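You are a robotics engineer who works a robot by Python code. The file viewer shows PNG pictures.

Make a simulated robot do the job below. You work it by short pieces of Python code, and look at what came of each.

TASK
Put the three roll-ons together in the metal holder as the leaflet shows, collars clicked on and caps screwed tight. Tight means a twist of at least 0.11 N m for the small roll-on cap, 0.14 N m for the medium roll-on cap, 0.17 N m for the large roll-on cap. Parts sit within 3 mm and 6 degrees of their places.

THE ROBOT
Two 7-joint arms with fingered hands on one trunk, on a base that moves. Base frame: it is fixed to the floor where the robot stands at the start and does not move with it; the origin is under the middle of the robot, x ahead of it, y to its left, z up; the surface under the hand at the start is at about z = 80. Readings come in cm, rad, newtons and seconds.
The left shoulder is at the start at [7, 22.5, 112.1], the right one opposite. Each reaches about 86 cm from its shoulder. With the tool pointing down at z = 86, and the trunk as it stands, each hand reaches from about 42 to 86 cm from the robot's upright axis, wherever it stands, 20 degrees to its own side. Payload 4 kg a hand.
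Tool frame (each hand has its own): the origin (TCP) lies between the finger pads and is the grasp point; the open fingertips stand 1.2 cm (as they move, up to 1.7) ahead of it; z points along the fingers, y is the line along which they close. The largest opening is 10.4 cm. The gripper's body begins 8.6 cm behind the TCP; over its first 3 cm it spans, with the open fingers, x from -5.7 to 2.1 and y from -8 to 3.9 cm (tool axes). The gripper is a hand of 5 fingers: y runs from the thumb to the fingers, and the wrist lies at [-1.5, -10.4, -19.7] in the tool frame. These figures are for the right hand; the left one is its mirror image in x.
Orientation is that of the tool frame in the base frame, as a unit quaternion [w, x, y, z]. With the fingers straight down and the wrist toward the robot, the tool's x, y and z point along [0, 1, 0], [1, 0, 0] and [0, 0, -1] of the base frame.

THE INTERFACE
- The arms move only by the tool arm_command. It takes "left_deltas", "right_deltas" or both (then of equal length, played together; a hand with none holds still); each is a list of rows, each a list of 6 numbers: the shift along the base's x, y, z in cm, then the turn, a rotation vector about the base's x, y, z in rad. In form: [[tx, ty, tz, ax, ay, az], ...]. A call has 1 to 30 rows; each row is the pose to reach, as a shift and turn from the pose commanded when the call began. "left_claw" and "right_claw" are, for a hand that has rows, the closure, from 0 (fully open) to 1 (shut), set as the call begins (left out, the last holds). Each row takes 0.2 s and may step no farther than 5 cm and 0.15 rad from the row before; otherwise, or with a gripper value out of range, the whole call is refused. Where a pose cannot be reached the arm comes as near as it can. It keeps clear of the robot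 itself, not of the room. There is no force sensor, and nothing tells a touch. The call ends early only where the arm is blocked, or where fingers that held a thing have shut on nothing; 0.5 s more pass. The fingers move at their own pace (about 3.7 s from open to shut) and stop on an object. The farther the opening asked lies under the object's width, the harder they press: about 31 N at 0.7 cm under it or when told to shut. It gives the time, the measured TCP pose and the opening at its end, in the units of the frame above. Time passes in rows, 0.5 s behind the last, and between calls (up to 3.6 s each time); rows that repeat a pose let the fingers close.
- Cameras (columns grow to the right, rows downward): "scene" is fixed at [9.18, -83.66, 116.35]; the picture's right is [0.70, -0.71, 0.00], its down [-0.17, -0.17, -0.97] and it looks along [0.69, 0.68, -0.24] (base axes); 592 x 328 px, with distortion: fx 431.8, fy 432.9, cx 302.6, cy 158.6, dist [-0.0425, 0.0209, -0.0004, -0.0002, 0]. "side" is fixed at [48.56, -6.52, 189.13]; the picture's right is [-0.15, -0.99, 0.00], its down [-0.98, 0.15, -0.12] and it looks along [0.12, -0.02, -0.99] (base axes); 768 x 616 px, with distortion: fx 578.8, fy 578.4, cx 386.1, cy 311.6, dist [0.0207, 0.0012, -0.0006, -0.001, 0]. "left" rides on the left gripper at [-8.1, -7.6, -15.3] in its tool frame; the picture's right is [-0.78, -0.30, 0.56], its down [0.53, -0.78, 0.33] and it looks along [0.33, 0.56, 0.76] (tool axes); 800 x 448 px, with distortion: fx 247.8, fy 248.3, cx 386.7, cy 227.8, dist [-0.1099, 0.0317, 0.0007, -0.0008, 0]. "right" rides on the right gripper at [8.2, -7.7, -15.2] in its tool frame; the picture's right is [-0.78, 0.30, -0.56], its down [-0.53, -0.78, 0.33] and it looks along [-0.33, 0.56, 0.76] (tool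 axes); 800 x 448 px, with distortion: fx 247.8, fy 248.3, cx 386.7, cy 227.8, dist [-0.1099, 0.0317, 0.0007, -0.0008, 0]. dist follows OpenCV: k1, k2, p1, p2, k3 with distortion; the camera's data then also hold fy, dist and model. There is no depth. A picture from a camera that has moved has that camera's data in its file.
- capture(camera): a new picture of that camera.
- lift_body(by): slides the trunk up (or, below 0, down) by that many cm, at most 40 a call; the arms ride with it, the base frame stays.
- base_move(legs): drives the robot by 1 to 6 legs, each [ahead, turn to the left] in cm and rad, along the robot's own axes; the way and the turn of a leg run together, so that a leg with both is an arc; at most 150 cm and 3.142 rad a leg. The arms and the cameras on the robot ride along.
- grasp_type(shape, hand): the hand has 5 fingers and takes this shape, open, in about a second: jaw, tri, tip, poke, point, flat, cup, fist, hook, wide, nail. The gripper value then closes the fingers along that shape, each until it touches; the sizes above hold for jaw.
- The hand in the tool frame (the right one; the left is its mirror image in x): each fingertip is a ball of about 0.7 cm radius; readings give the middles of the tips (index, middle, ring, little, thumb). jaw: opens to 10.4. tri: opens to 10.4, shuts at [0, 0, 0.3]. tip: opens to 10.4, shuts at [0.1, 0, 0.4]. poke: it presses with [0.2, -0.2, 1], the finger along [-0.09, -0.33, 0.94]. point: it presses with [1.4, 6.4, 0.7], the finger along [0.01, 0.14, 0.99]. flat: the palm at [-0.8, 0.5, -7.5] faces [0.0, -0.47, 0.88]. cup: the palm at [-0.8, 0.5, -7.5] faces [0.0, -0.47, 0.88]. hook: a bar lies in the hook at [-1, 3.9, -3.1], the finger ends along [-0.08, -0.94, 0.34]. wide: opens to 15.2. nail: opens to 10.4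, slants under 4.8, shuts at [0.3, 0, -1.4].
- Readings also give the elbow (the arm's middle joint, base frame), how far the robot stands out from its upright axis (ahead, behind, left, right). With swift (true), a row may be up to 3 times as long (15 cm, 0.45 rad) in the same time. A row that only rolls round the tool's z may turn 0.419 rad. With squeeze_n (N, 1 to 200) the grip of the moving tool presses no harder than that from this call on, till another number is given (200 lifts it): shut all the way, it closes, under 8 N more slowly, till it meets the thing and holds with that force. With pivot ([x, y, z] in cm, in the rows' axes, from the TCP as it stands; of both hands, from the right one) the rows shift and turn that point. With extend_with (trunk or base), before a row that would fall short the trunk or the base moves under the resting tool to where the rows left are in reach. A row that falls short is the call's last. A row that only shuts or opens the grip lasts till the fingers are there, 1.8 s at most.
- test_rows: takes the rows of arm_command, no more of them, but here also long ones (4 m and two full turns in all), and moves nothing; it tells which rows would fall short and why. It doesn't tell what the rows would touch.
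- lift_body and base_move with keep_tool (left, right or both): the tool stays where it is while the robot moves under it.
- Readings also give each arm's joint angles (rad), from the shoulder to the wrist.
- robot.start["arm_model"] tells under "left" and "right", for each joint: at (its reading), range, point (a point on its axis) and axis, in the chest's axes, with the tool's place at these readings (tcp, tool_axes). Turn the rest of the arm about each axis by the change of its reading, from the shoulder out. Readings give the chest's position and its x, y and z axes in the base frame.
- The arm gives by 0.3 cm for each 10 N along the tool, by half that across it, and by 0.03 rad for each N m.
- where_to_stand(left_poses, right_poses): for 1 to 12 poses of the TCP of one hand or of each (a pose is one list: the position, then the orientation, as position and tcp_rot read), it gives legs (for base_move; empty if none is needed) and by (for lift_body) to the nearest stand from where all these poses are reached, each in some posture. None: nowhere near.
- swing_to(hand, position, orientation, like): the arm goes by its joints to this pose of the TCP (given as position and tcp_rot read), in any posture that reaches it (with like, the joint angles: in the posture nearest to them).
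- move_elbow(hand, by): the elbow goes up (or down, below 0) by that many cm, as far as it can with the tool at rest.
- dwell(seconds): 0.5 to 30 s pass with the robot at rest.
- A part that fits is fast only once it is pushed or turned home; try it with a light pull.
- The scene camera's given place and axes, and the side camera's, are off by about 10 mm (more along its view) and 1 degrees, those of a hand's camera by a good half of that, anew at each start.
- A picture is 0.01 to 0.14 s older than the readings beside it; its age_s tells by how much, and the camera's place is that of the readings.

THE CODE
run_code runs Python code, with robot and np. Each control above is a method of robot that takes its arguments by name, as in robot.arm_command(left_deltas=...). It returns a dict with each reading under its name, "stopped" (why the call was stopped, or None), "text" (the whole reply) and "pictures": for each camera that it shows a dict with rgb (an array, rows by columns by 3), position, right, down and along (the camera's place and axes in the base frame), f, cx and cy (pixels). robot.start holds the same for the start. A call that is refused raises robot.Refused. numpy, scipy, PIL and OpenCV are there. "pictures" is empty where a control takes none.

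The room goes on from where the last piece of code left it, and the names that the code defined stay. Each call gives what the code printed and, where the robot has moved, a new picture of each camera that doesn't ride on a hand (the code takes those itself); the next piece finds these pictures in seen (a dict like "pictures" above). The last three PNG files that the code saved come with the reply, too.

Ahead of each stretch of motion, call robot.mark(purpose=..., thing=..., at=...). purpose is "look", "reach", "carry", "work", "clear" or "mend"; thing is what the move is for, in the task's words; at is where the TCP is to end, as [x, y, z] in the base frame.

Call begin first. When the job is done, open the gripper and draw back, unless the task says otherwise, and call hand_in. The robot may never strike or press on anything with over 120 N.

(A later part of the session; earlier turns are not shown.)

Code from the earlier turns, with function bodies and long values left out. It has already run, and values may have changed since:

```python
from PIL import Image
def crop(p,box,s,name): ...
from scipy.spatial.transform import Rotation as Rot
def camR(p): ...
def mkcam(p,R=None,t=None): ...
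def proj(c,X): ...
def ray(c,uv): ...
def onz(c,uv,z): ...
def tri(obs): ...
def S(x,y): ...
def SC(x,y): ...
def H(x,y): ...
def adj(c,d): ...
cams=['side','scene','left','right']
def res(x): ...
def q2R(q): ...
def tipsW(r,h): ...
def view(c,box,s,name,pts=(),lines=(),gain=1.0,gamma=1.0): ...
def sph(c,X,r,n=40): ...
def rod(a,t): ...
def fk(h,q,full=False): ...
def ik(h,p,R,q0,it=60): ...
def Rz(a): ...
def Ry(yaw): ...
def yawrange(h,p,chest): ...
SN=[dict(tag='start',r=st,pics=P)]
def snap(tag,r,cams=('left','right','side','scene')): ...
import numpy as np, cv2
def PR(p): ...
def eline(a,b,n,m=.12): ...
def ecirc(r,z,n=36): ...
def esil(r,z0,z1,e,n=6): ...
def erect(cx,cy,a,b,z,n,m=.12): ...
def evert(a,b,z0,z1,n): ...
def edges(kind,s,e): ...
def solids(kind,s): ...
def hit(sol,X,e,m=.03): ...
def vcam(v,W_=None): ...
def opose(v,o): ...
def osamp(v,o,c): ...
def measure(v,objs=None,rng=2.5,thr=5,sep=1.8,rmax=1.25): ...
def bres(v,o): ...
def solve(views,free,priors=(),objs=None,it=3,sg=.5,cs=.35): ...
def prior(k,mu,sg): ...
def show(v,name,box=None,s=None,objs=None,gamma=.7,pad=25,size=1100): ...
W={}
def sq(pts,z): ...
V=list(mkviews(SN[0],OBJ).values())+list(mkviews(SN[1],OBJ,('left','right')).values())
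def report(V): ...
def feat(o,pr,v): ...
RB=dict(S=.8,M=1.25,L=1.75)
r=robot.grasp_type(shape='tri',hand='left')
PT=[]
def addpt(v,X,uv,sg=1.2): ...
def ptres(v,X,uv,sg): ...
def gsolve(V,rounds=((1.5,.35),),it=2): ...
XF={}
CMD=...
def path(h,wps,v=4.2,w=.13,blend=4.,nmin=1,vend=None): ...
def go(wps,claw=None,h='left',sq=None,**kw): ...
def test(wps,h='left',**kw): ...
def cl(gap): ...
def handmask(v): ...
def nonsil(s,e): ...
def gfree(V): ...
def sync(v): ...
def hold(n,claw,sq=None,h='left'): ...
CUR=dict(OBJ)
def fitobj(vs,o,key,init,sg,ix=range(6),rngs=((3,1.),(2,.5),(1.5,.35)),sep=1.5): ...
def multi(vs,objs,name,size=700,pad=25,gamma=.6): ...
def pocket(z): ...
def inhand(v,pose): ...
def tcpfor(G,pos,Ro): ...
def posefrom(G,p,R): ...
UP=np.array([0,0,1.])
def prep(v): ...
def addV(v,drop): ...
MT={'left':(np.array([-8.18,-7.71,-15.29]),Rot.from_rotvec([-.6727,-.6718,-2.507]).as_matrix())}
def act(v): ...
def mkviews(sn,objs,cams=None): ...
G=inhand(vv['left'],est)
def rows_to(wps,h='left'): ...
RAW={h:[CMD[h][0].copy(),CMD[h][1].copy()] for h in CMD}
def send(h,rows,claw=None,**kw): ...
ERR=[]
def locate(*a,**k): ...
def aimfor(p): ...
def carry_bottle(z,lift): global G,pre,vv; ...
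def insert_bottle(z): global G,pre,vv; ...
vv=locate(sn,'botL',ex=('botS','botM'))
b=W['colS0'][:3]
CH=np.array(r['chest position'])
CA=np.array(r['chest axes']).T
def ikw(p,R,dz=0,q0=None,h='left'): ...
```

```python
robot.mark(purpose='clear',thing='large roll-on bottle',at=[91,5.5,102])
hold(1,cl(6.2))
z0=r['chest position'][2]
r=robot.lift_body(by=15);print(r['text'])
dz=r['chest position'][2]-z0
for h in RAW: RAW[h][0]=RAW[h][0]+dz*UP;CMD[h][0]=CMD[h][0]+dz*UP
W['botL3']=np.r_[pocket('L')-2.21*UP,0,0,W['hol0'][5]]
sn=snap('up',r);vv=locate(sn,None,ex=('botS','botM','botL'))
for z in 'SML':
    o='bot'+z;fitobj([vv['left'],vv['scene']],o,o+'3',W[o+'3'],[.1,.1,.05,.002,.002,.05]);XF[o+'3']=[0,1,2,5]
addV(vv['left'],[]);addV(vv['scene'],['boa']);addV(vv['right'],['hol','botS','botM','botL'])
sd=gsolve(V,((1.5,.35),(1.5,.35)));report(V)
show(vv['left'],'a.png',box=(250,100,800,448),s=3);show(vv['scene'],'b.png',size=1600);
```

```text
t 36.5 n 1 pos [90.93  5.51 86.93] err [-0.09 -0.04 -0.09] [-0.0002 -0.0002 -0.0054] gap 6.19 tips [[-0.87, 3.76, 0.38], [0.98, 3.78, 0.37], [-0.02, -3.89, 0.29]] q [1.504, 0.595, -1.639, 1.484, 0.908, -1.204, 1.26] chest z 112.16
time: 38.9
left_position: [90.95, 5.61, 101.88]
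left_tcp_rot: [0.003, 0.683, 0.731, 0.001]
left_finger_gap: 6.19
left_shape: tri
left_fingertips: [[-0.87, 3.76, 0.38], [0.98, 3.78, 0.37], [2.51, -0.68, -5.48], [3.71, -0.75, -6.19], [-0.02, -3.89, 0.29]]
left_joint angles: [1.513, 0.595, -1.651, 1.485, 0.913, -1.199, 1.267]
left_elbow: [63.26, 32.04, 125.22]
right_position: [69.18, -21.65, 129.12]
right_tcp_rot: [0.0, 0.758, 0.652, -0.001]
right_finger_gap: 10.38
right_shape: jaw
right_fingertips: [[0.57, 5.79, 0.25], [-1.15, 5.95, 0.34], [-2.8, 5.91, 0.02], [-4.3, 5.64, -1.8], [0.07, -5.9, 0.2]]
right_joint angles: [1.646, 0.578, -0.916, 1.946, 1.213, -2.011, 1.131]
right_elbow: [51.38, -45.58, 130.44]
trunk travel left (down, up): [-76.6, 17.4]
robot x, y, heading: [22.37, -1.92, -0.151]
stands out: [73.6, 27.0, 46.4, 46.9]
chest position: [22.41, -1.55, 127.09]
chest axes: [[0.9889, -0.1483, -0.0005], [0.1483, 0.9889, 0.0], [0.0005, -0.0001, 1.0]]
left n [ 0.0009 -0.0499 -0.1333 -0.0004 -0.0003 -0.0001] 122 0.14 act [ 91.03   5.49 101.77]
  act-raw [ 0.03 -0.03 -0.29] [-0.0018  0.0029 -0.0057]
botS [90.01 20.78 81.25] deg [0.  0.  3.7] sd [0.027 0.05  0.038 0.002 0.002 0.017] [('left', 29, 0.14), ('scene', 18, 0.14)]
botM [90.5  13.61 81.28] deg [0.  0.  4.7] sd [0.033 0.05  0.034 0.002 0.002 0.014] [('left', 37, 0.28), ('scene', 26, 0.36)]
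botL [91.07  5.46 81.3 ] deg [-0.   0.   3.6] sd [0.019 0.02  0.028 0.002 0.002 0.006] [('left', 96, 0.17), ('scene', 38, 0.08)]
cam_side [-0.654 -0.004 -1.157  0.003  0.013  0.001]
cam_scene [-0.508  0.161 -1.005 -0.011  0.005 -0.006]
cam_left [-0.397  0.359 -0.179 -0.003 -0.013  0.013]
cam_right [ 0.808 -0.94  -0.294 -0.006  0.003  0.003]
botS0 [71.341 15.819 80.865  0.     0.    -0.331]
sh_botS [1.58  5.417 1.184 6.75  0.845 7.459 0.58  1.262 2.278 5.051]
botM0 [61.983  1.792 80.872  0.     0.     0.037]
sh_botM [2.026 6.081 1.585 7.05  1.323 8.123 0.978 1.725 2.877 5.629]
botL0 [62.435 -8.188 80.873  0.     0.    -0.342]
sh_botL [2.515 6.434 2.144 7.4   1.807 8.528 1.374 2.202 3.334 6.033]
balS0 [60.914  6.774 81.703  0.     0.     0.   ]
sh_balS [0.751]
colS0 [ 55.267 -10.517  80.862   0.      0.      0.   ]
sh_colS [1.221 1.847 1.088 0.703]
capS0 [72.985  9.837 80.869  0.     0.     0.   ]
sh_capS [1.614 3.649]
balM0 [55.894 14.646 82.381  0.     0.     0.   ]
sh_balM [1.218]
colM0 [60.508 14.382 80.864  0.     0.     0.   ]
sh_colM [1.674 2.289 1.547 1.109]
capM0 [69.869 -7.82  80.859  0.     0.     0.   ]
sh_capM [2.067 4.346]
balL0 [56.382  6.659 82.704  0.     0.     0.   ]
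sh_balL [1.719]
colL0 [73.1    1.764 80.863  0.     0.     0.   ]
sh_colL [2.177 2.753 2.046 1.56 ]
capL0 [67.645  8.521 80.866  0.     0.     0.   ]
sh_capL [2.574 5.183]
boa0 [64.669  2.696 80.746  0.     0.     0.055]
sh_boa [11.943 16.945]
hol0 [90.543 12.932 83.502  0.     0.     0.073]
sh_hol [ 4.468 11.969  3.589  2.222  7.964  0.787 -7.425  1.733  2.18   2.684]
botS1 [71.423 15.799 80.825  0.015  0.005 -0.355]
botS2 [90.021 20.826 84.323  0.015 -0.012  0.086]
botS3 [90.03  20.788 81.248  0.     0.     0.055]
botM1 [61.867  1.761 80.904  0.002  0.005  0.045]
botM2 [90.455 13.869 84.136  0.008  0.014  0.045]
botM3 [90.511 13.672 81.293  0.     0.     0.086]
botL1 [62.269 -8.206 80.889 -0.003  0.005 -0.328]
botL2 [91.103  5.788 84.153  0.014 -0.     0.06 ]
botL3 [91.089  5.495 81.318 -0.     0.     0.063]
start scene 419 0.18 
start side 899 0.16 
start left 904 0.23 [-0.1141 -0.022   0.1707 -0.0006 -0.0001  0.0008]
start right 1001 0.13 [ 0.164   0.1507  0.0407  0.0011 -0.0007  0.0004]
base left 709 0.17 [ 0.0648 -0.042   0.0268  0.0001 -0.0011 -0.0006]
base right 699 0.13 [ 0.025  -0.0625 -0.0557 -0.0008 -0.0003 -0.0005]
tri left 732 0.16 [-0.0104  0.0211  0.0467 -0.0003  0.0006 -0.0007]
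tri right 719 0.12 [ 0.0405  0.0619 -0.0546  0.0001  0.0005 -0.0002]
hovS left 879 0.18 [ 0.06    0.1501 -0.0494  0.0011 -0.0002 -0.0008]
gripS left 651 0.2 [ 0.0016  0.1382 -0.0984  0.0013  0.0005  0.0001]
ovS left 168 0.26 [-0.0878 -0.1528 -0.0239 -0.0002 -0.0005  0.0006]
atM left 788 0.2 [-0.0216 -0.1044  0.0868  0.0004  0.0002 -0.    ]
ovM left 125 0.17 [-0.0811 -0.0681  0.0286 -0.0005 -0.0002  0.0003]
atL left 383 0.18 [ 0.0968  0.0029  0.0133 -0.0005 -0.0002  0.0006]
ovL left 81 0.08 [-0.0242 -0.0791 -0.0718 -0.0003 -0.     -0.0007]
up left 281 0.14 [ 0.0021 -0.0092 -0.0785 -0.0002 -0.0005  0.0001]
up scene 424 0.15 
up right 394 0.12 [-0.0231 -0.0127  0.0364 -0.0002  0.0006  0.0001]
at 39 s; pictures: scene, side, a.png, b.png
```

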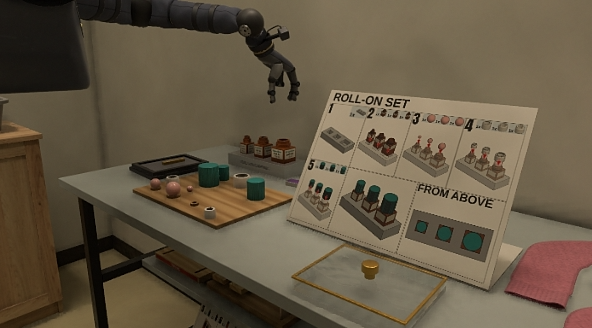

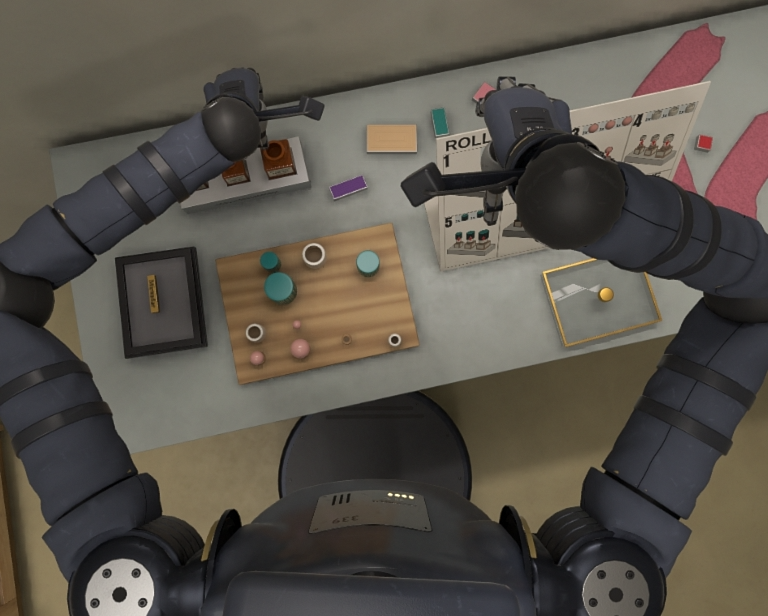

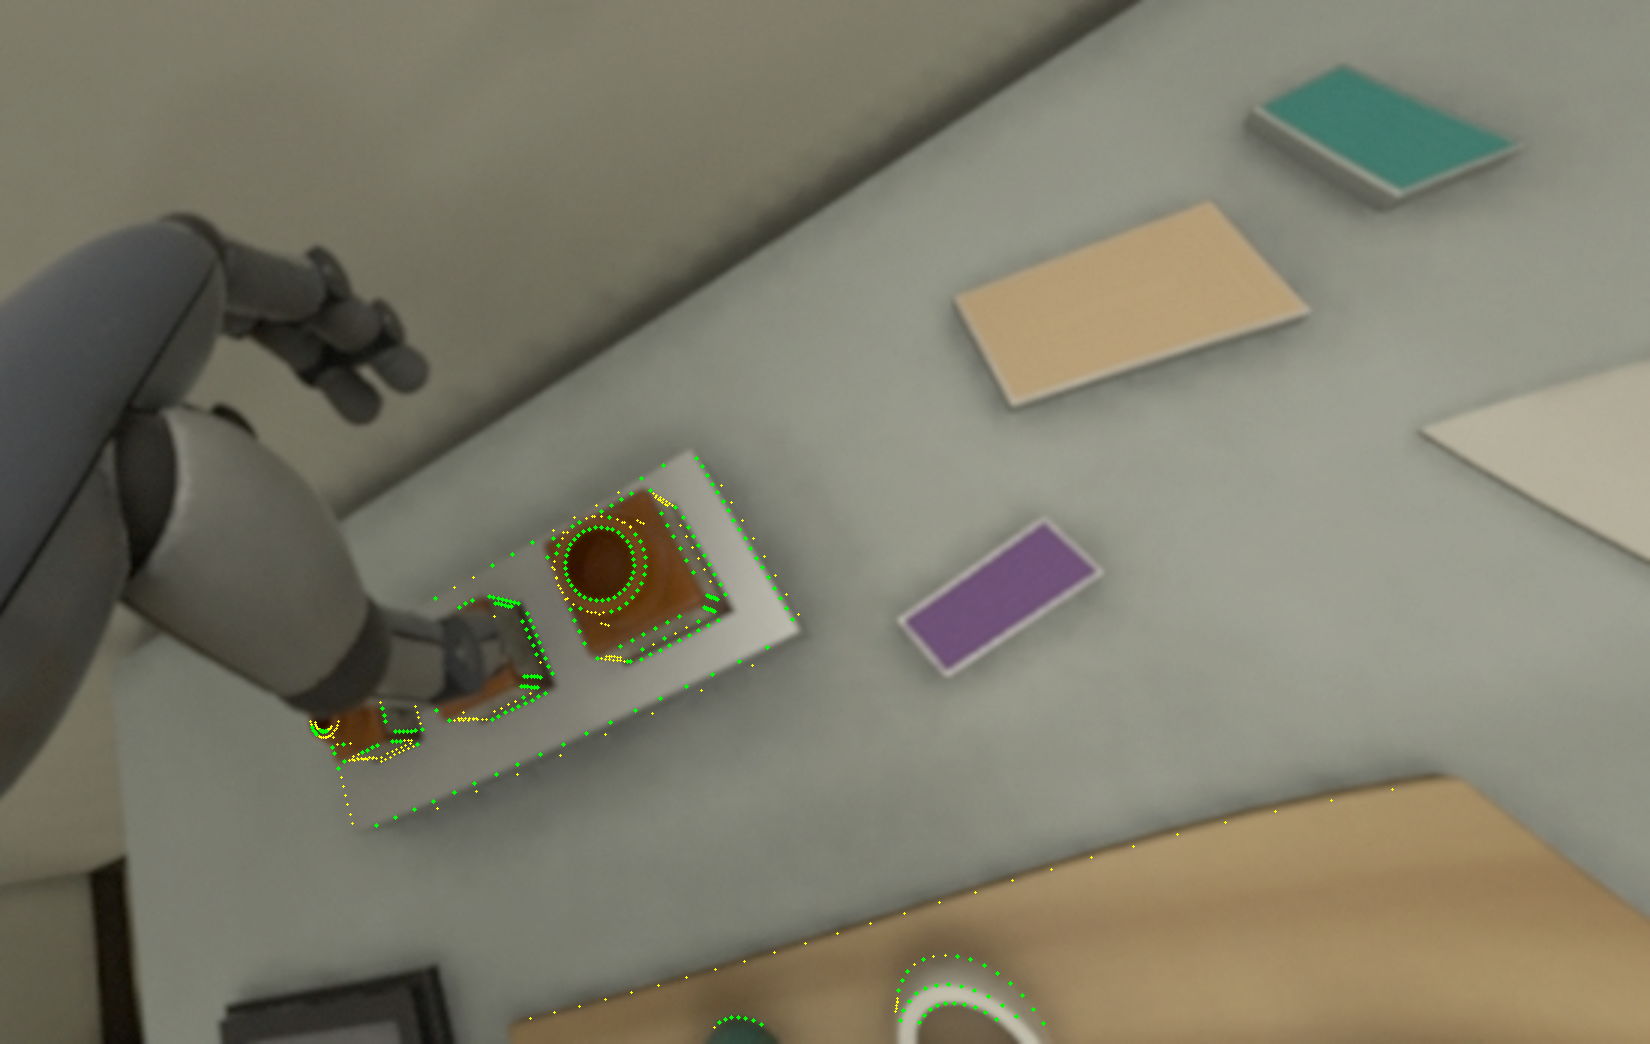

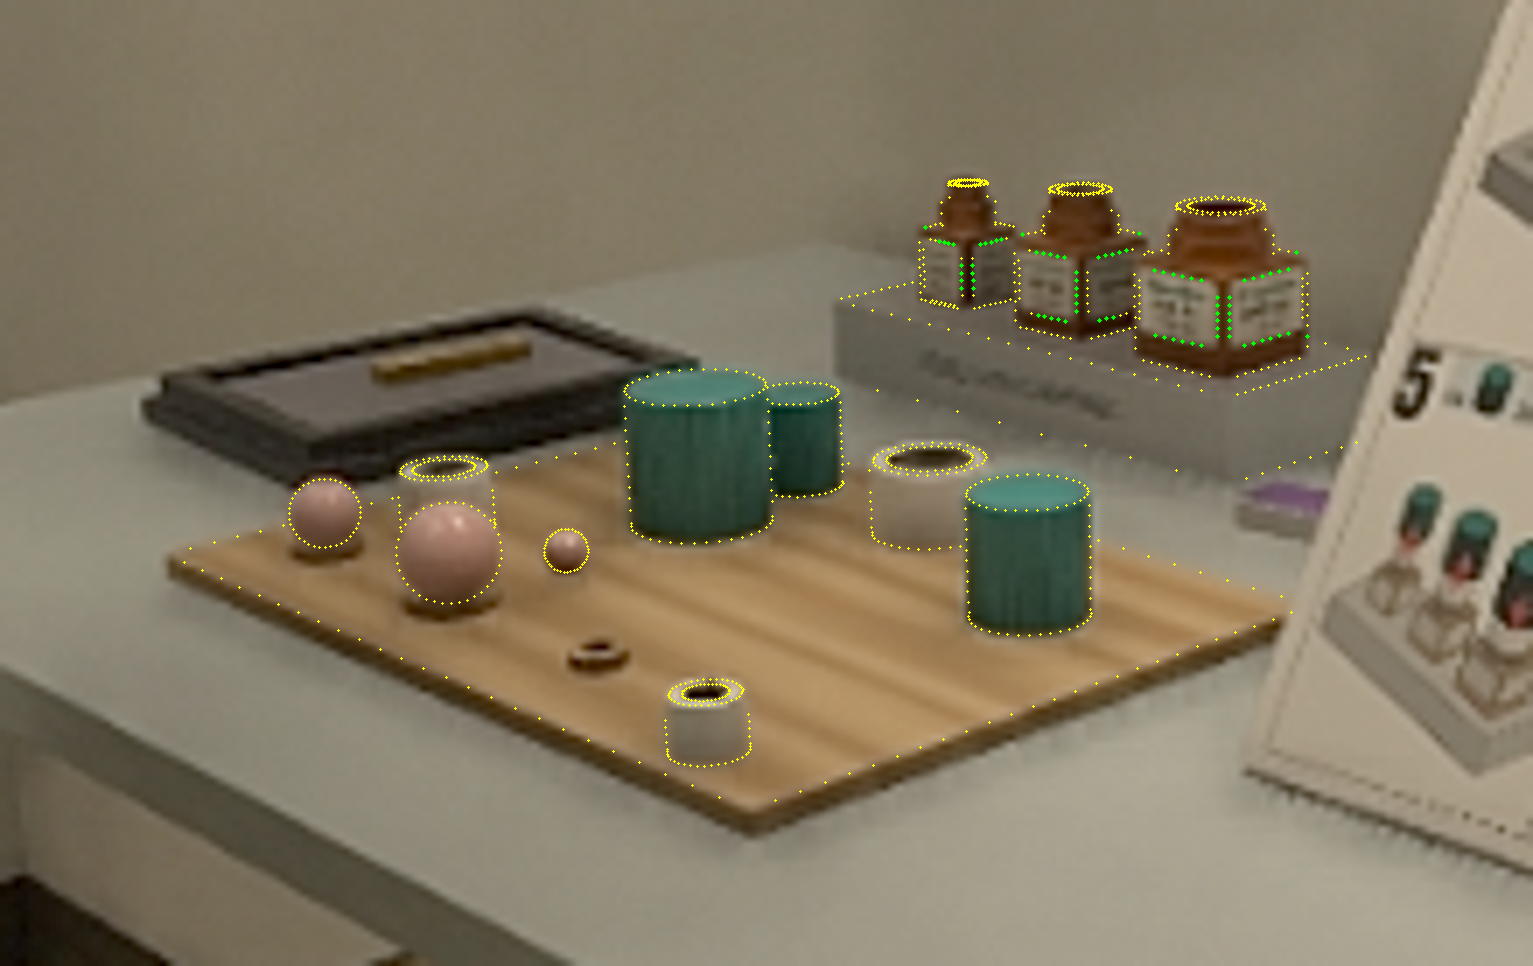

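```python
for z,yaw in(('L',50),('L',-50),('M',50),('M',-50),('S',-35)):
    b=W['bal'+z+'0'][:3];print(z,yaw);test([(b+8*UP+[4,0,0],Ry(yaw)),(b+4*UP,None),(b+.3*UP,None),(b+4*UP,None),(b+9*UP+[6,0,0],None),(pocket(z)+9*UP,Ry(yaw*.5))])
```

```text
L 50
every row is in reach
left fingertips at the last pose, as now bent (base frame): [[94.9, 6.3, 92.1], [94.1, 8.0, 92.1], [89.4, 7.5, 98.0], [88.8, 8.6, 98.7], [87.5, 3.9, 92.2]]
L -50
every row is in reach
left fingertips at the last pose, as now bent (base frame): [[94.1, 3.1, 92.1], [94.9, 4.8, 92.1], [91.5, 8.1, 98.0], [91.9, 9.3, 98.7], [87.5, 7.2, 92.2]]
M 50
every row is in reach
left fingertips at the last pose, as now bent (base frame): [[94.3, 14.5, 92.1], [93.5, 16.2, 92.1], [88.8, 15.7, 98.0], [88.2, 16.8, 98.7], [86.9, 12.1, 92.2]]
M -50
every row is in reach
left fingertips at the last pose, as now bent (base frame): [[93.5, 11.3, 92.1], [94.3, 13.0, 92.1], [90.9, 16.3, 98.0], [91.3, 17.4, 98.7], [86.9, 15.4, 92.2]]
S -35
every row is in reach
left fingertips at the last pose, as now bent (base frame): [[93.3, 18.9, 92.1], [93.8, 20.6, 92.1], [90.0, 23.5, 98.0], [90.3, 24.7, 98.7], [86.2, 22.1, 92.2]]
at 39 s; pictures: scene, side
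```

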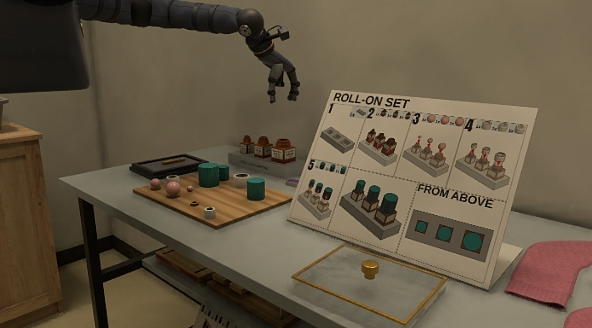

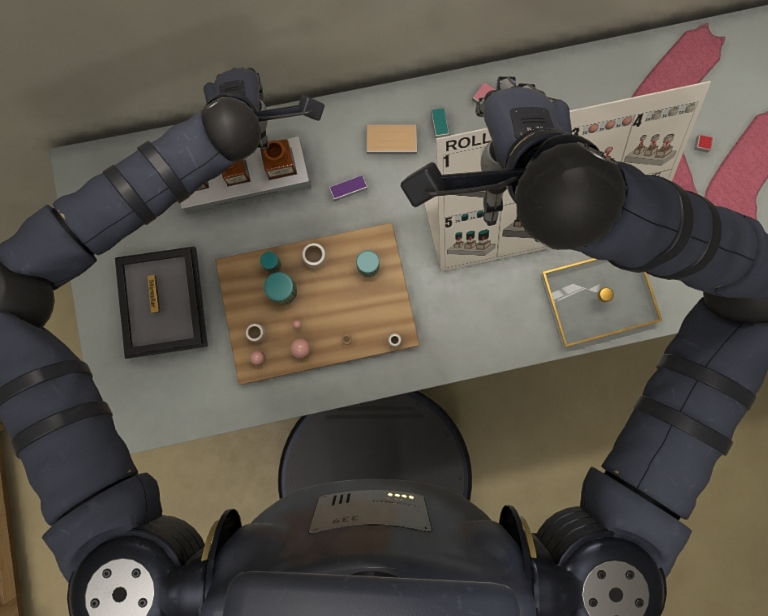

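```python
NM=dict(S='small',M='medium',L='large')
ERR[:]=[(e[0],e[1]+(0 if i==len(ERR)-1 else -.12*UP),e[2]) for i,e in enumerate(ERR)]
b=W['balL0'][:3];gp=b+.36*UP
robot.mark(purpose='reach',thing='large roll-on ball',at=gp.round(1).tolist())
aimfor(gp)
go([(b+5.5*UP+[.5,0,0],Ry(-50)),(gp+.6*UP,None)],claw=cl(4.6),blend=2)
sn=snap('atbL',r);vv=locate(sn,'balL');vs=[vv['left'],vv['scene']]
fitobj(vs,'balL','balL0',W['balL0'],[.1,.1,.1,1,1,1],ix=range(3));print(inhand(vv['left'],W['balL0'])[0]);multi(vs,['balL'],'a.png',size=600,pad=40)
```

```text
t 42.0 n 13 pos [56.34  6.79 84.  ] err [-0.04  0.13  0.34] [-0.0012 -0.0026  0.0023] gap 4.58 tips [[-0.91, 2.97, 0.38], [0.88, 2.99, 0.38], [0.01, -3.11, 0.31]] q [1.021, 1.014, -1.974, 2.297, 0.077, -0.813, 1.159] chest z 127.12
left n [0.1788 0.2859 0.0472 0.0016 0.001  0.0006] 382 0.19 act [56.62  7.08 83.9 ]
  act-raw [ 0.26  0.39 -0.01] [0.001  0.001  0.0012]
balL [56.37  6.62 82.69] deg [0. 0. 0.] sd [0.045 0.029 0.049] [('left', 33, 0.47), ('scene', 29, 0.47)]
[-0.49181123  0.1885384   1.20881594]
at 42 s; pictures: scene, side, a.png
```

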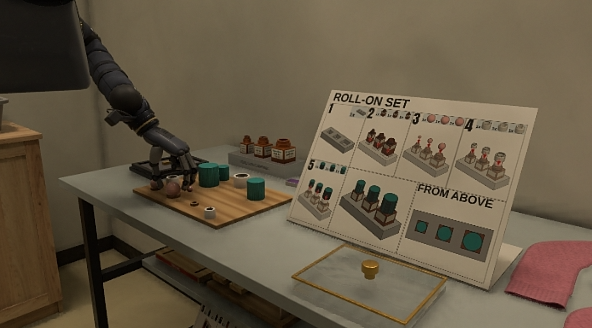

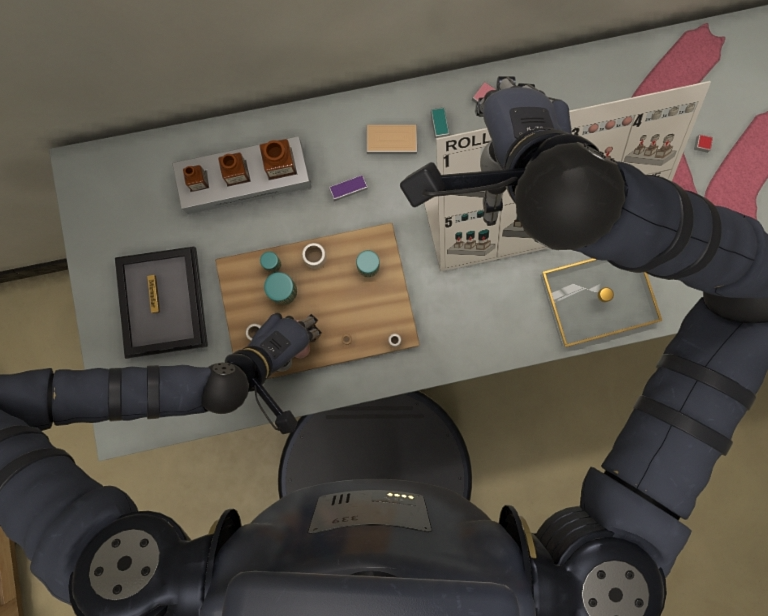

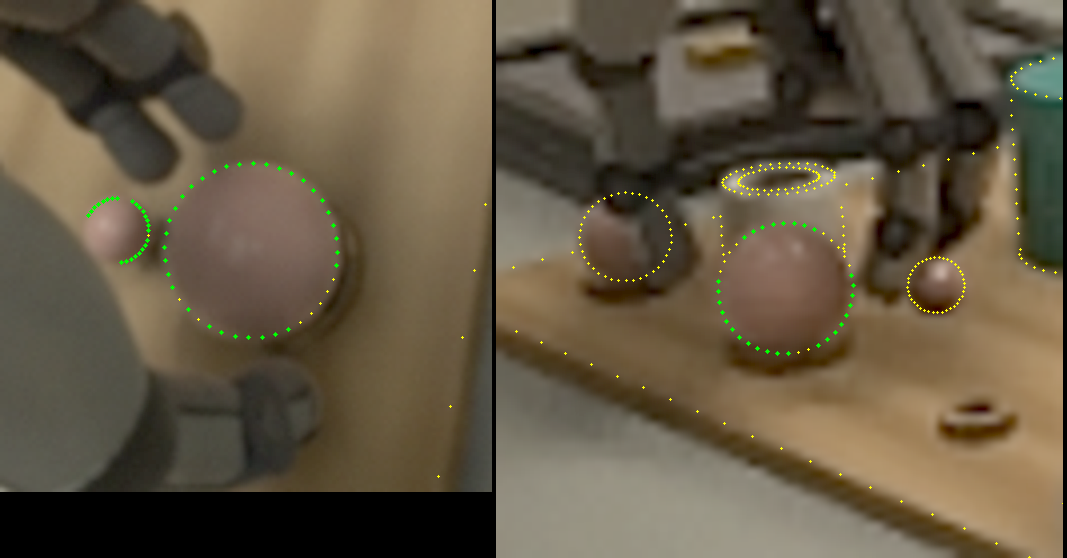

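```python
def tipview(v,name=None,box=(340,200,460,330),s=6):
    p,R=act(v);c=vcam(v);X=p+np.array(v['r']['left_fingertips'])[[0,1,4]]@R.T
    return view(c,box,s,name,lines=[sph(c,x,.6) for x in X],gamma=.5)
a=tipview(vv['left'])
addV(vv['left'],[]);addV(vv['side'],['boa','colM','balS','balM','balL'])
NS=[.1]*3+[.0012]*3
sd=gsolve(V,((1.5,.35),));print(W['cam_left'].round(3),sd['cam_left'].round(3))
for v in V:
    if 'n' in v and v['cam']=='left': print(v['tag'],W[v['n']].round(4),v['r']['left_joint angles'])
print([W['bot'+z+'3'].round(2) for z in 'SML'],inhand(vv['left'],W['balL0'])[0])
b_=tipview(vv['left']);Image.fromarray(np.hstack([a,b_])).save('a.png')
p,R=act(vv['left']);X=p+np.array(r['left_fingertips'])[[0,1,4]]@R.T
c=vcam(vv['scene']);view(c,(145,160,205,205),16,'b.png',lines=[sph(c,x,.6) for x in X],gamma=.5);
```

```text
[-0.358  0.379 -0.209 -0.004 -0.013  0.012] [0.05  0.041 0.069 0.001 0.001 0.001]
start [-0.1567 -0.0483  0.1993 -0.0004 -0.0003  0.0007] [1.323, 0.826, -0.471, 1.833, 1.072, -2.011, 0.569]
base [ 0.0571 -0.0585  0.0352 -0.     -0.001  -0.0008] [1.323, 0.826, -0.471, 1.833, 1.072, -2.009, 0.569]
tri [-0.0214  0.0066  0.0549 -0.0005  0.0006 -0.0009] [1.323, 0.826, -0.471, 1.833, 1.072, -2.011, 0.569]
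hovS [ 0.033   0.1248 -0.0515  0.0009 -0.0004 -0.0009] [0.733, 1.152, -0.684, 2.311, 0.956, -1.372, 0.766]
gripS [-0.0261  0.1128 -0.1032  0.001   0.0001 -0.0001] [0.618, 1.136, -0.742, 2.288, 0.794, -1.283, 0.806]
ovS [-0.1037 -0.165  -0.0288 -0.0002 -0.0005  0.0006] [0.953, 0.82, -0.771, 1.625, 0.7, -1.421, 0.764]
atM [-0.0413 -0.1444  0.0811  0.0006 -0.0002  0.    ] [1.365, 0.592, -1.635, 2.435, 0.73, -1.848, 1.939]
ovM [-0.0928 -0.0824  0.0272 -0.0005 -0.0002  0.0002] [1.559, 0.813, -1.635, 1.578, 1.0, -1.155, 1.114]
atL [ 0.0807 -0.0433  0.0073 -0.0005 -0.0003  0.0007] [1.518, 0.38, -1.731, 2.26, 0.775, -1.566, 1.738]
ovL [-0.0266 -0.0943 -0.0856 -0.0002 -0.     -0.0007] [1.564, 0.602, -1.632, 1.496, 0.956, -1.25, 1.229]
up [-0.002  -0.0231 -0.0769 -0.0001 -0.0006  0.0002] [1.513, 0.595, -1.651, 1.485, 0.913, -1.199, 1.267]
atbL [0.1435 0.2513 0.0392 0.001  0.0008 0.0004] [1.021, 1.014, -1.974, 2.297, 0.077, -0.813, 1.159]
[array([90.06, 20.87, 81.14,  0.  ,  0.  ,  0.06]), array([90.53, 13.71, 81.22,  0.  ,  0.  ,  0.09]), array([91.11,  5.51, 81.26, -0.  ,  0.  ,  0.06])] [-0.42197442  0.17981114  1.24155929]
at 42 s; pictures: a.png, b.png
```

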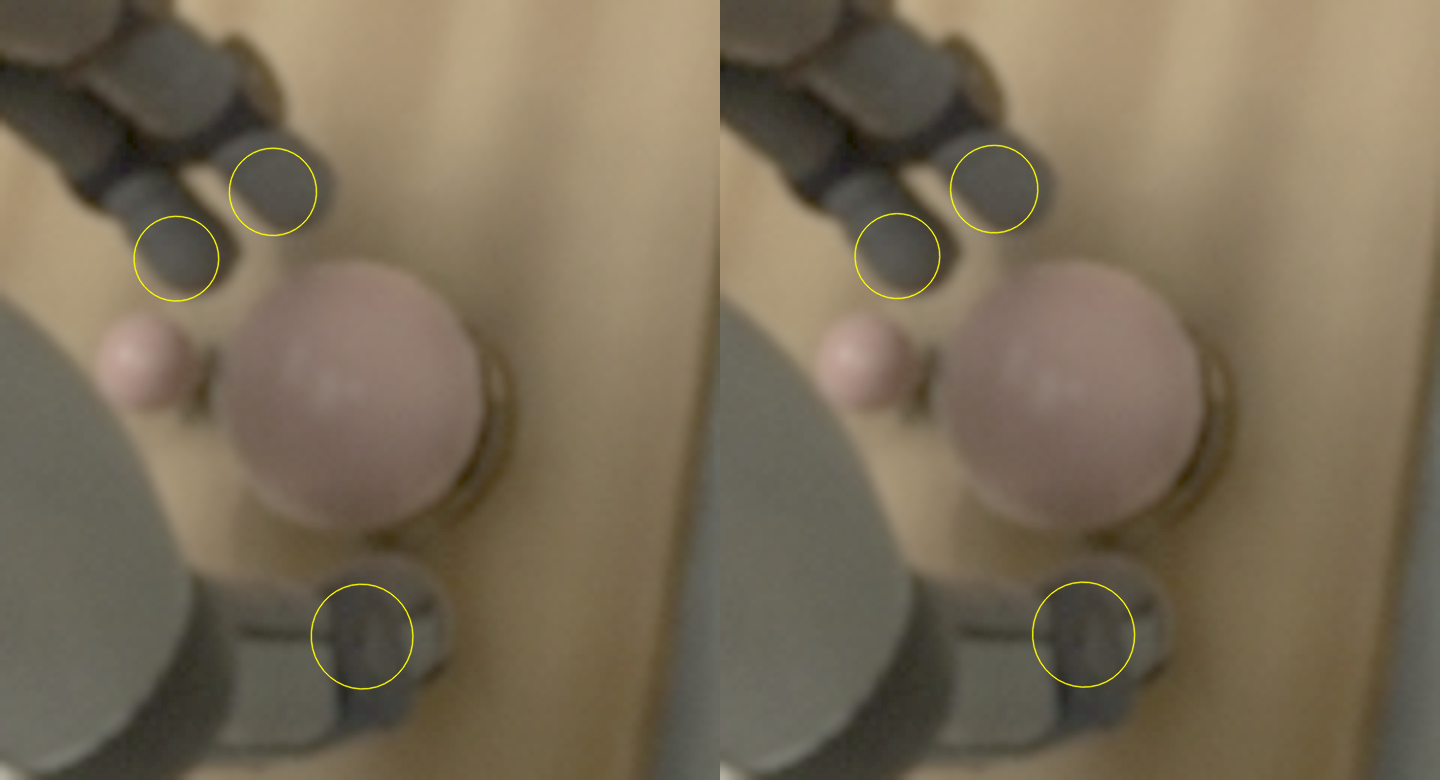

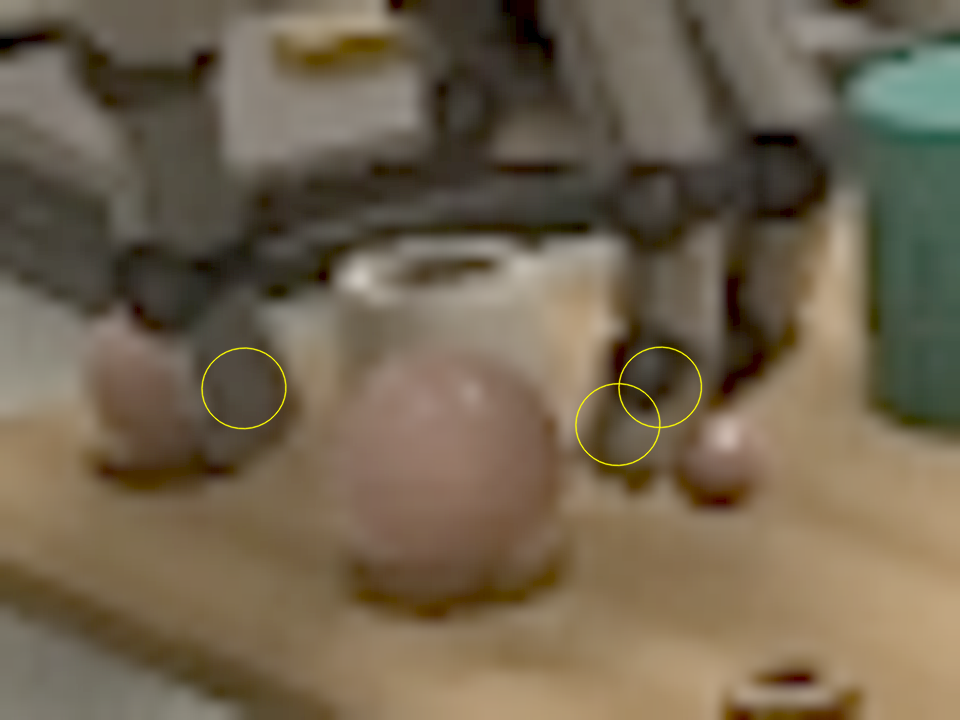

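```python
def addtip(i,X,uv,sg=.6):
    c0=dict(SN[0]['v']['left']['c0'],t=MT['left'][0],R=MT['left'][1]);PT.append((dict(c0=c0,cam='left'),np.array(X,float),np.array(uv)-.5,sg))
PT[:]=[p for p in PT if p[0]['cam']!='left']
addtip(0,[-.88,2.98,.4],(340+287/6,200+184/6));addtip(1,[.88,2.98,.4],(340+191/6,200+250/6));addtip(4,[0,-3.11,.3],(340+390/6,200+618/6),1.5)
addtip(0,[-.88,3.39,.4],(330+395/7,180+328/7));addtip(1,[.88,3.39,.4],(330+283/7,180+402/7))
addtip(0,[-.88,3.77,.4],(250+406/3,100+371/3));addtip(1,[.88,3.77,.4],(250+360/3,100+402/3))
sd=gsolve(V,((1.5,.35),));print(W['cam_left'].round(3),[ptres(*p).round(1).tolist() for p in PT])
for v in V:
    if 'n' in v and v['cam']=='left': print(v['tag'],W[v['n']].round(3))
g=inhand(vv['left'],W['balL0'])[0];print(g,W['capL0'])
assert abs(g[0]+.27)<.13 and abs(g[1]-.15)<.2 and abs(g[2]-1.2)<.25
sync(vv['left']);R=CMD['left'][1];p=W['balL0'][:3]-R@np.array([0,0,.36])
go([(p,None)],v=1,nmin=3)
hold(1,1,sq=8)
sn=snap('gripbL',r);vv=locate(sn,'balL');vs=[vv['left'],vv['scene']]
fitobj(vs,'balL','balL1',W['balL0'],[.2,.2,.1,1,1,1],ix=range(3));print(inhand(vv['left'],W['balL1'])[0]);multi(vs,['balL'],'a.png',size=600,pad=40)
```

```text
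[ 0.059 -0.384  0.127 -0.009 -0.014  0.011] [[-3.3, 1.0], [-2.5, 1.6], [-3.3, 3.0], [-1.8, 3.2], [-1.3, 0.8], [-2.3, 0.9], [-3.9, 0.5], [-1.6, 0.3], [-2.1, 0.5], [-0.1, 1.4], [0.1, 1.6], [-1.3, 1.8], [-0.2, 1.3], [0.4, 2.2], [-0.6, 0.7], [-0.8, 2.0]]
start [-0.245 -0.037  0.193 -0.001 -0.001 -0.   ]
base [-0.045  0.035 -0.011 -0.    -0.002 -0.002]
tri [-0.127  0.1    0.007 -0.001 -0.    -0.002]
hovS [-0.098  0.239 -0.08  -0.    -0.001 -0.002]
gripS [-0.16   0.236 -0.122  0.    -0.001 -0.001]
ovS [-0.238  0.037 -0.062  0.    -0.001  0.   ]
atM [-0.083  0.009  0.041 -0.001 -0.002 -0.001]
ovM [-0.202  0.13  -0.015 -0.    -0.     0.   ]
atL [ 0.052  0.099 -0.048 -0.002 -0.    -0.   ]
ovL [-0.099  0.138 -0.158 -0.     0.    -0.001]
up [-0.053  0.189 -0.132 -0.    -0.001 -0.   ]
atbL [ 0.01   0.306  0.022 -0.     0.001  0.001]
[-0.52346687  0.93558997  0.88418263] [67.90742317  7.9589953  81.14030906  0.          0.          0.        ]
Traceback (most recent call last):
  File "code34", line 12, in <module>
    assert abs(g[0]+.27)<.13 and abs(g[1]-.15)<.2 and abs(g[2]-1.2)<.25
           ^^^^^^^^^^^^^^^^^^^^^^^^^^^^^^^^^^^^^^^^^^^^^^^^^^^^^^^^^^^^
AssertionError
at 42 s; pictures: none, as the robot has not moved
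```

```python
def adj(c,d):
    c=dict(c);c['t']=c['t']+c['R']@d[:3];c['R']=c['R']@Rot.from_rotvec(d[3:]).as_matrix();return c
for cn in cams: W['cam_'+cn][:3]=SN[1]['v'].get(cn,SN[0]['v'][cn])['c0']['R'].T@W['cam_'+cn][:3]
free,pr=gfree(V);pr+=[(['cam_'+p[0]['cam']],lambda p=p:ptres(*p)) for p in PT];free.update(XF)
solve(V,free,pr,it=3,cs=20);solve(V,free,pr,it=3,cs=.5)
NS=[.07]*3+[.001]*3
sd=gsolve(V,((1.5,.35),(1.5,.35)));print([ptres(*p).round(1).tolist() for p in PT])
report(V)
g=inhand(vv['left'],W['balL0'])[0];print(g)
tipview(vv['left'],'a.png');
```

```text
[[-0.8, -0.4], [-0.2, 0.1], [1.0, 0.2], [-0.7, 0.9], [0.2, -1.3], [-0.2, -0.9], [-1.3, -1.3], [0.2, -0.4], [-0.2, -0.1], [0.3, -0.2], [0.6, 0.2], [-0.9, 0.9], [0.2, -0.2], [0.8, 0.8], [-0.2, -0.7], [-0.4, 0.7]]
cam_side [0.115 0.819 1.121 0.002 0.013 0.002]
cam_scene [-0.602  1.047  0.004 -0.011  0.005 -0.006]
cam_left [ 0.084  0.583 -0.133 -0.002 -0.013  0.013]
cam_right [ 0.774 -0.119  0.996 -0.006  0.004  0.003]
botS0 [71.26  15.709 80.942  0.     0.    -0.332]
sh_botS [1.58  5.412 1.184 6.75  0.845 7.444 0.578 1.26  2.282 5.051]
botM0 [61.899  1.711 80.948  0.     0.     0.036]
sh_botM [2.024 6.071 1.583 7.05  1.321 8.108 0.976 1.723 2.878 5.621]
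botL0 [62.341 -8.256 80.95   0.     0.    -0.343]
sh_botL [2.513 6.416 2.143 7.4   1.805 8.514 1.372 2.202 3.318 6.029]
balS0 [60.839  6.687 81.775  0.     0.     0.   ]
sh_balS [0.75]
colS0 [ 55.184 -10.574  80.937   0.      0.      0.   ]
sh_colS [1.221 1.835 1.088 0.699]
capS0 [72.894  9.735 80.946  0.     0.     0.   ]
sh_capS [1.612 3.647]
balM0 [55.835 14.556 82.452  0.     0.     0.   ]
sh_balM [1.218]
colM0 [60.441 14.287 80.938  0.     0.     0.   ]
sh_colM [1.675 2.279 1.545 1.105]
capM0 [69.764 -7.897 80.938  0.     0.     0.   ]
sh_capM [2.062 4.342]
balL0 [56.311  6.578 82.77   0.     0.     0.   ]
sh_balL [1.718]
colL0 [73.001  1.671 80.94   0.     0.     0.   ]
sh_colL [2.175 2.753 2.043 1.558]
capL0 [67.561  8.427 80.943  0.     0.     0.   ]
sh_capL [2.57  5.176]
boa0 [64.579  2.605 80.833  0.     0.     0.054]
sh_boa [11.928 16.922]
hol0 [90.428 12.795 83.594  0.     0.     0.072]
sh_hol [ 4.461 11.945  3.589  2.229  7.954  0.791 -7.408  1.729  2.175  2.677]
botS1 [71.423 15.799 80.825  0.015  0.005 -0.355]
botS2 [90.021 20.826 84.323  0.015 -0.012  0.086]
botS3 [89.935 20.717 81.288  0.     0.     0.057]
botM1 [61.867  1.761 80.904  0.002  0.005  0.045]
botM2 [90.455 13.869 84.136  0.008  0.014  0.045]
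botM3 [90.397 13.569 81.365  0.     0.     0.087]
botL1 [62.269 -8.206 80.889 -0.003  0.005 -0.328]
botL2 [91.103  5.788 84.153  0.014 -0.     0.06 ]
botL3 [90.968  5.381 81.407 -0.     0.     0.062]
start scene 416 0.18 
start side 900 0.16 
start left 903 0.23 [-0.0276  0.034   0.1356 -0.0004 -0.0004  0.0009]
start right 999 0.12 [ 0.0343  0.0457  0.0529  0.0009 -0.0006  0.0003]
base left 712 0.17 [ 0.0894 -0.0632 -0.0073 -0.0002 -0.001  -0.0007]
base right 700 0.14 [-0.0022 -0.0754 -0.0457 -0.0007 -0.0003 -0.0005]
tri left 732 0.15 [ 0.0072 -0.0041  0.0144 -0.0005  0.0005 -0.0008]
tri right 720 0.13 [ 0.0095  0.0511 -0.0452  0.0001  0.0004 -0.0002]
hovS left 882 0.19 [ 0.0296  0.0399 -0.0512  0.0009 -0.0001 -0.0008]
gripS left 654 0.22 [-0.0205  0.0364 -0.0912  0.001   0.0004  0.0001]
ovS left 170 0.26 [-0.0321 -0.074  -0.0044 -0.0002 -0.0004  0.0005]
atM left 794 0.21 [0.0522 0.0092 0.0867 0.0004 0.0003 0.0001]
ovM left 125 0.18 [-0.0366  0.0041  0.0406 -0.0003 -0.0002  0.0002]
atL left 383 0.17 [ 0.06   -0.0614  0.0173 -0.0004 -0.0002  0.0008]
ovL left 80 0.11 [ 0.0118  0.0103 -0.052  -0.0002 -0.0001 -0.0005]
up left 276 0.15 [ 0.0293  0.0771 -0.064   0.0002 -0.0006  0.0002]
up scene 429 0.15 
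up right 392 0.12 [-0.0434 -0.0166  0.0247 -0.0002  0.0007  0.0002]
atbL left 412 0.2 [-0.0634  0.0412  0.0391  0.0009  0.0007 -0.    ]
atbL side 495 0.1 
[-0.22276053  0.15265551  1.12263519]
at 42 s; pictures: a.png
```

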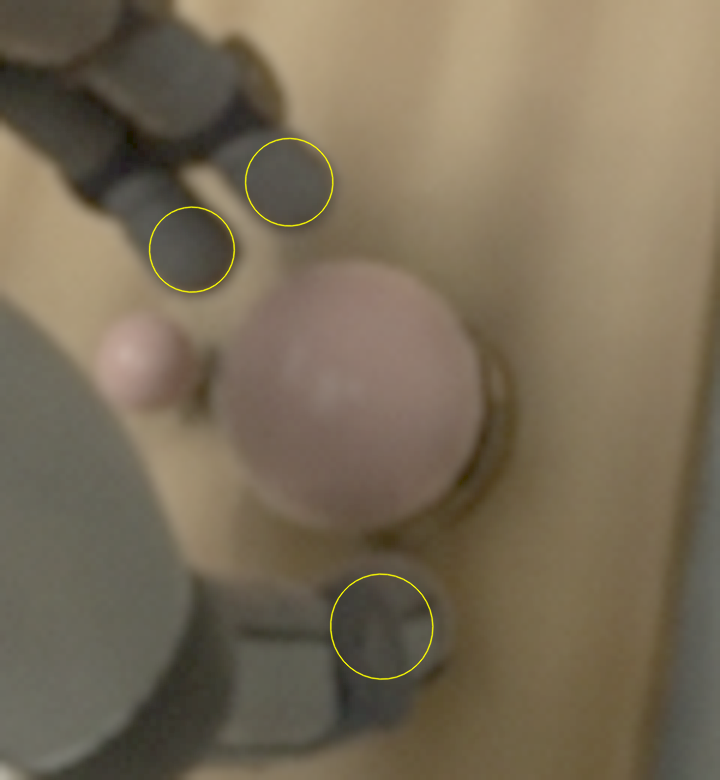

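```python
p,R=act(vv['left']);ERR[:]=[(p,p-RAW['left'][0],Rot.from_matrix(R@RAW['left'][1].T).as_rotvec())];print(ERR)
pu=act(SN[-2]['v']['left'])[0];ERR.append((pu,pu-np.array([91.0,5.52,102.06]),np.array([-.0015,.0028,-.002])));print(ERR[-1])
sync(vv['left']);R=CMD['left'][1];p=W['balL0'][:3]-R@np.array([0,0,.36])
go([(p,None)],v=1,nmin=3)
hold(1,1,sq=8)
sn=snap('gripbL',r);vv=locate(sn,'balL');vs=[vv['left'],vv['scene']]
fitobj(vs,'balL','balL1',W['balL0'],[.2,.2,.1,1,1,1],ix=range(3));print(inhand(vv['left'],W['balL1'])[0]);multi(vs,['balL'],'a.png',size=600,pad=40)
```

```text
[(array([56.38008741,  6.8391709 , 83.89269424]), array([ 0.02267111,  0.14213871, -0.01349386]), array([0.00034165, 0.00072489, 0.00052189]))]
(array([ 91.06095599,   5.62107903, 101.84247757]), array([ 0.06095599,  0.10107903, -0.21752243]), array([-0.0015,  0.0028, -0.002 ]))
t 43.0 n 3 pos [56.25  6.63 83.09] err [-0.06  0.05 -0.04] [-0.0007  0.0001 -0.0005] gap 4.58 tips [[-0.91, 2.97, 0.38], [0.88, 2.99, 0.38], [0.01, -3.11, 0.31]] q [0.997, 0.998, -1.969, 2.274, 0.056, -0.812, 1.169] chest z 127.12
t 44.5 n 1 pos [56.28  6.62 83.12] err [-0.03  0.04 -0.01] [-0.0007  0.0001 -0.0005] gap 2.72 tips [[-0.96, 2.02, 0.39], [0.92, 2.07, 0.44], [0.0, -2.27, 0.27]] q [0.998, 0.998, -1.969, 2.274, 0.056, -0.812, 1.169] chest z 127.12
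left n [-0.0006  0.0851  0.055   0.001   0.001   0.0007] 376 0.17 act [56.32  6.62 83.1 ]
  act-raw [ 0.03  0.19 -0.05] [-0.0001  0.0011  0.0007]
balL [56.24  6.57 82.79] deg [0. 0. 0.] sd [0.062 0.055 0.064] [('left', 11, 0.34), ('scene', 25, 0.46)]
[-0.09464903 -0.00645354  0.30717263]
at 45 s; pictures: scene, side, a.png
```

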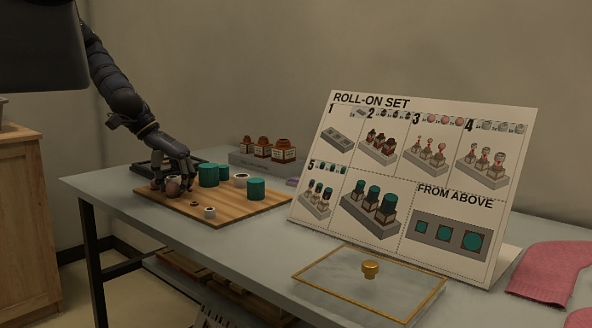

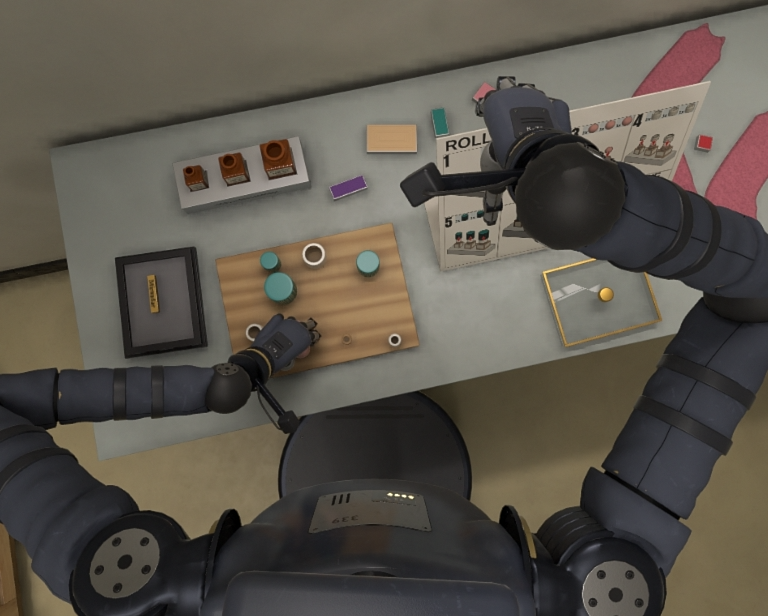

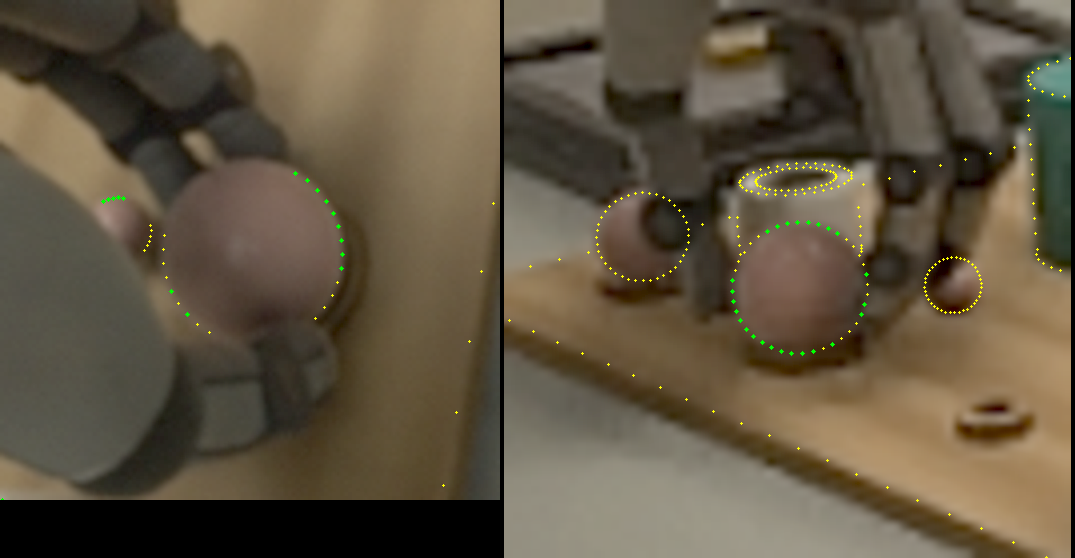

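```python
def top(z): return W['bot'+z+'3'][:3]+W['sh_bot'+z][5]*UP
def seat(z): return top(z)+np.sqrt(RB[z]**2-W['sh_bot'+z][6]**2)*UP
for z in 'SML': W['bot'+z+'3'][2]=81.37
def carry_ball(z,yaw,via):
    global G,vv,sn
    o='bal'+z;G=inhand(vv['left'],W[o+'1']);R=Ry(yaw);p=seat(z)-R@G[0]
    robot.mark(purpose='carry',thing=NM[z]+' roll-on ball',at=p.round(1).tolist())
    p0=CMD['left'][0].copy();aimfor(p);p0=CMD['left'][0]
    go([(p0+np.array(d),None) for d in via]+[(p+3*UP,R),(p+.45*UP,None)],blend=2,v=3.8)
    sn=snap('ovb'+z,r);W[o+'2']=np.r_[posefrom(G,*CMD['left'])[:3],0,0,0];CUR[o]=o+'2'
    vv=locate(sn,o);vs=[vv['left'],vv['scene']]
    pre=np.r_[posefrom(G,*act(vv['left']))[:3],0,0,0];print('pred',pre[:3].round(2),'seat',seat(z).round(2))
    fitobj(vs,o,o+'2',pre,[.1,.1,.1,1,1,1],ix=range(3));multi(vs+[vv['side']],[o,'bot'+z],'a.png',size=550,pad=30)
carry_ball('L',-45,[(0,0,4),(5,0,8)])
```

```text
t 47.8 n 14 pos [91.01  5.33 91.8 ] err [-0.03 -0.11  0.07] [ 0.0052 -0.0022 -0.004 ] gap 2.79 tips [[-0.96, 2.02, 0.39], [0.92, 2.07, 0.44], [0.0, -2.27, 0.27]] q [1.475, 0.597, -1.93, 1.222, 1.648, -0.513, -0.023] chest z 127.29
left n [-0.0004  0.1098  0.0865 -0.0006  0.0001  0.0004] 389 0.28 act [91.03  5.45 91.83]
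  act-raw [ 0.05  0.12 -0.1 ] [ 0.0037  0.0005 -0.0048]
pred [90.96  5.39 91.52] seat [90.97  5.38 90.97]
balL [90.99  5.44 91.45] deg [0. 0. 0.] sd [0.037 0.037 0.044] [('left', 20, 0.46), ('scene', 25, 0.2)]
at 48 s; pictures: scene, side, a.png
```

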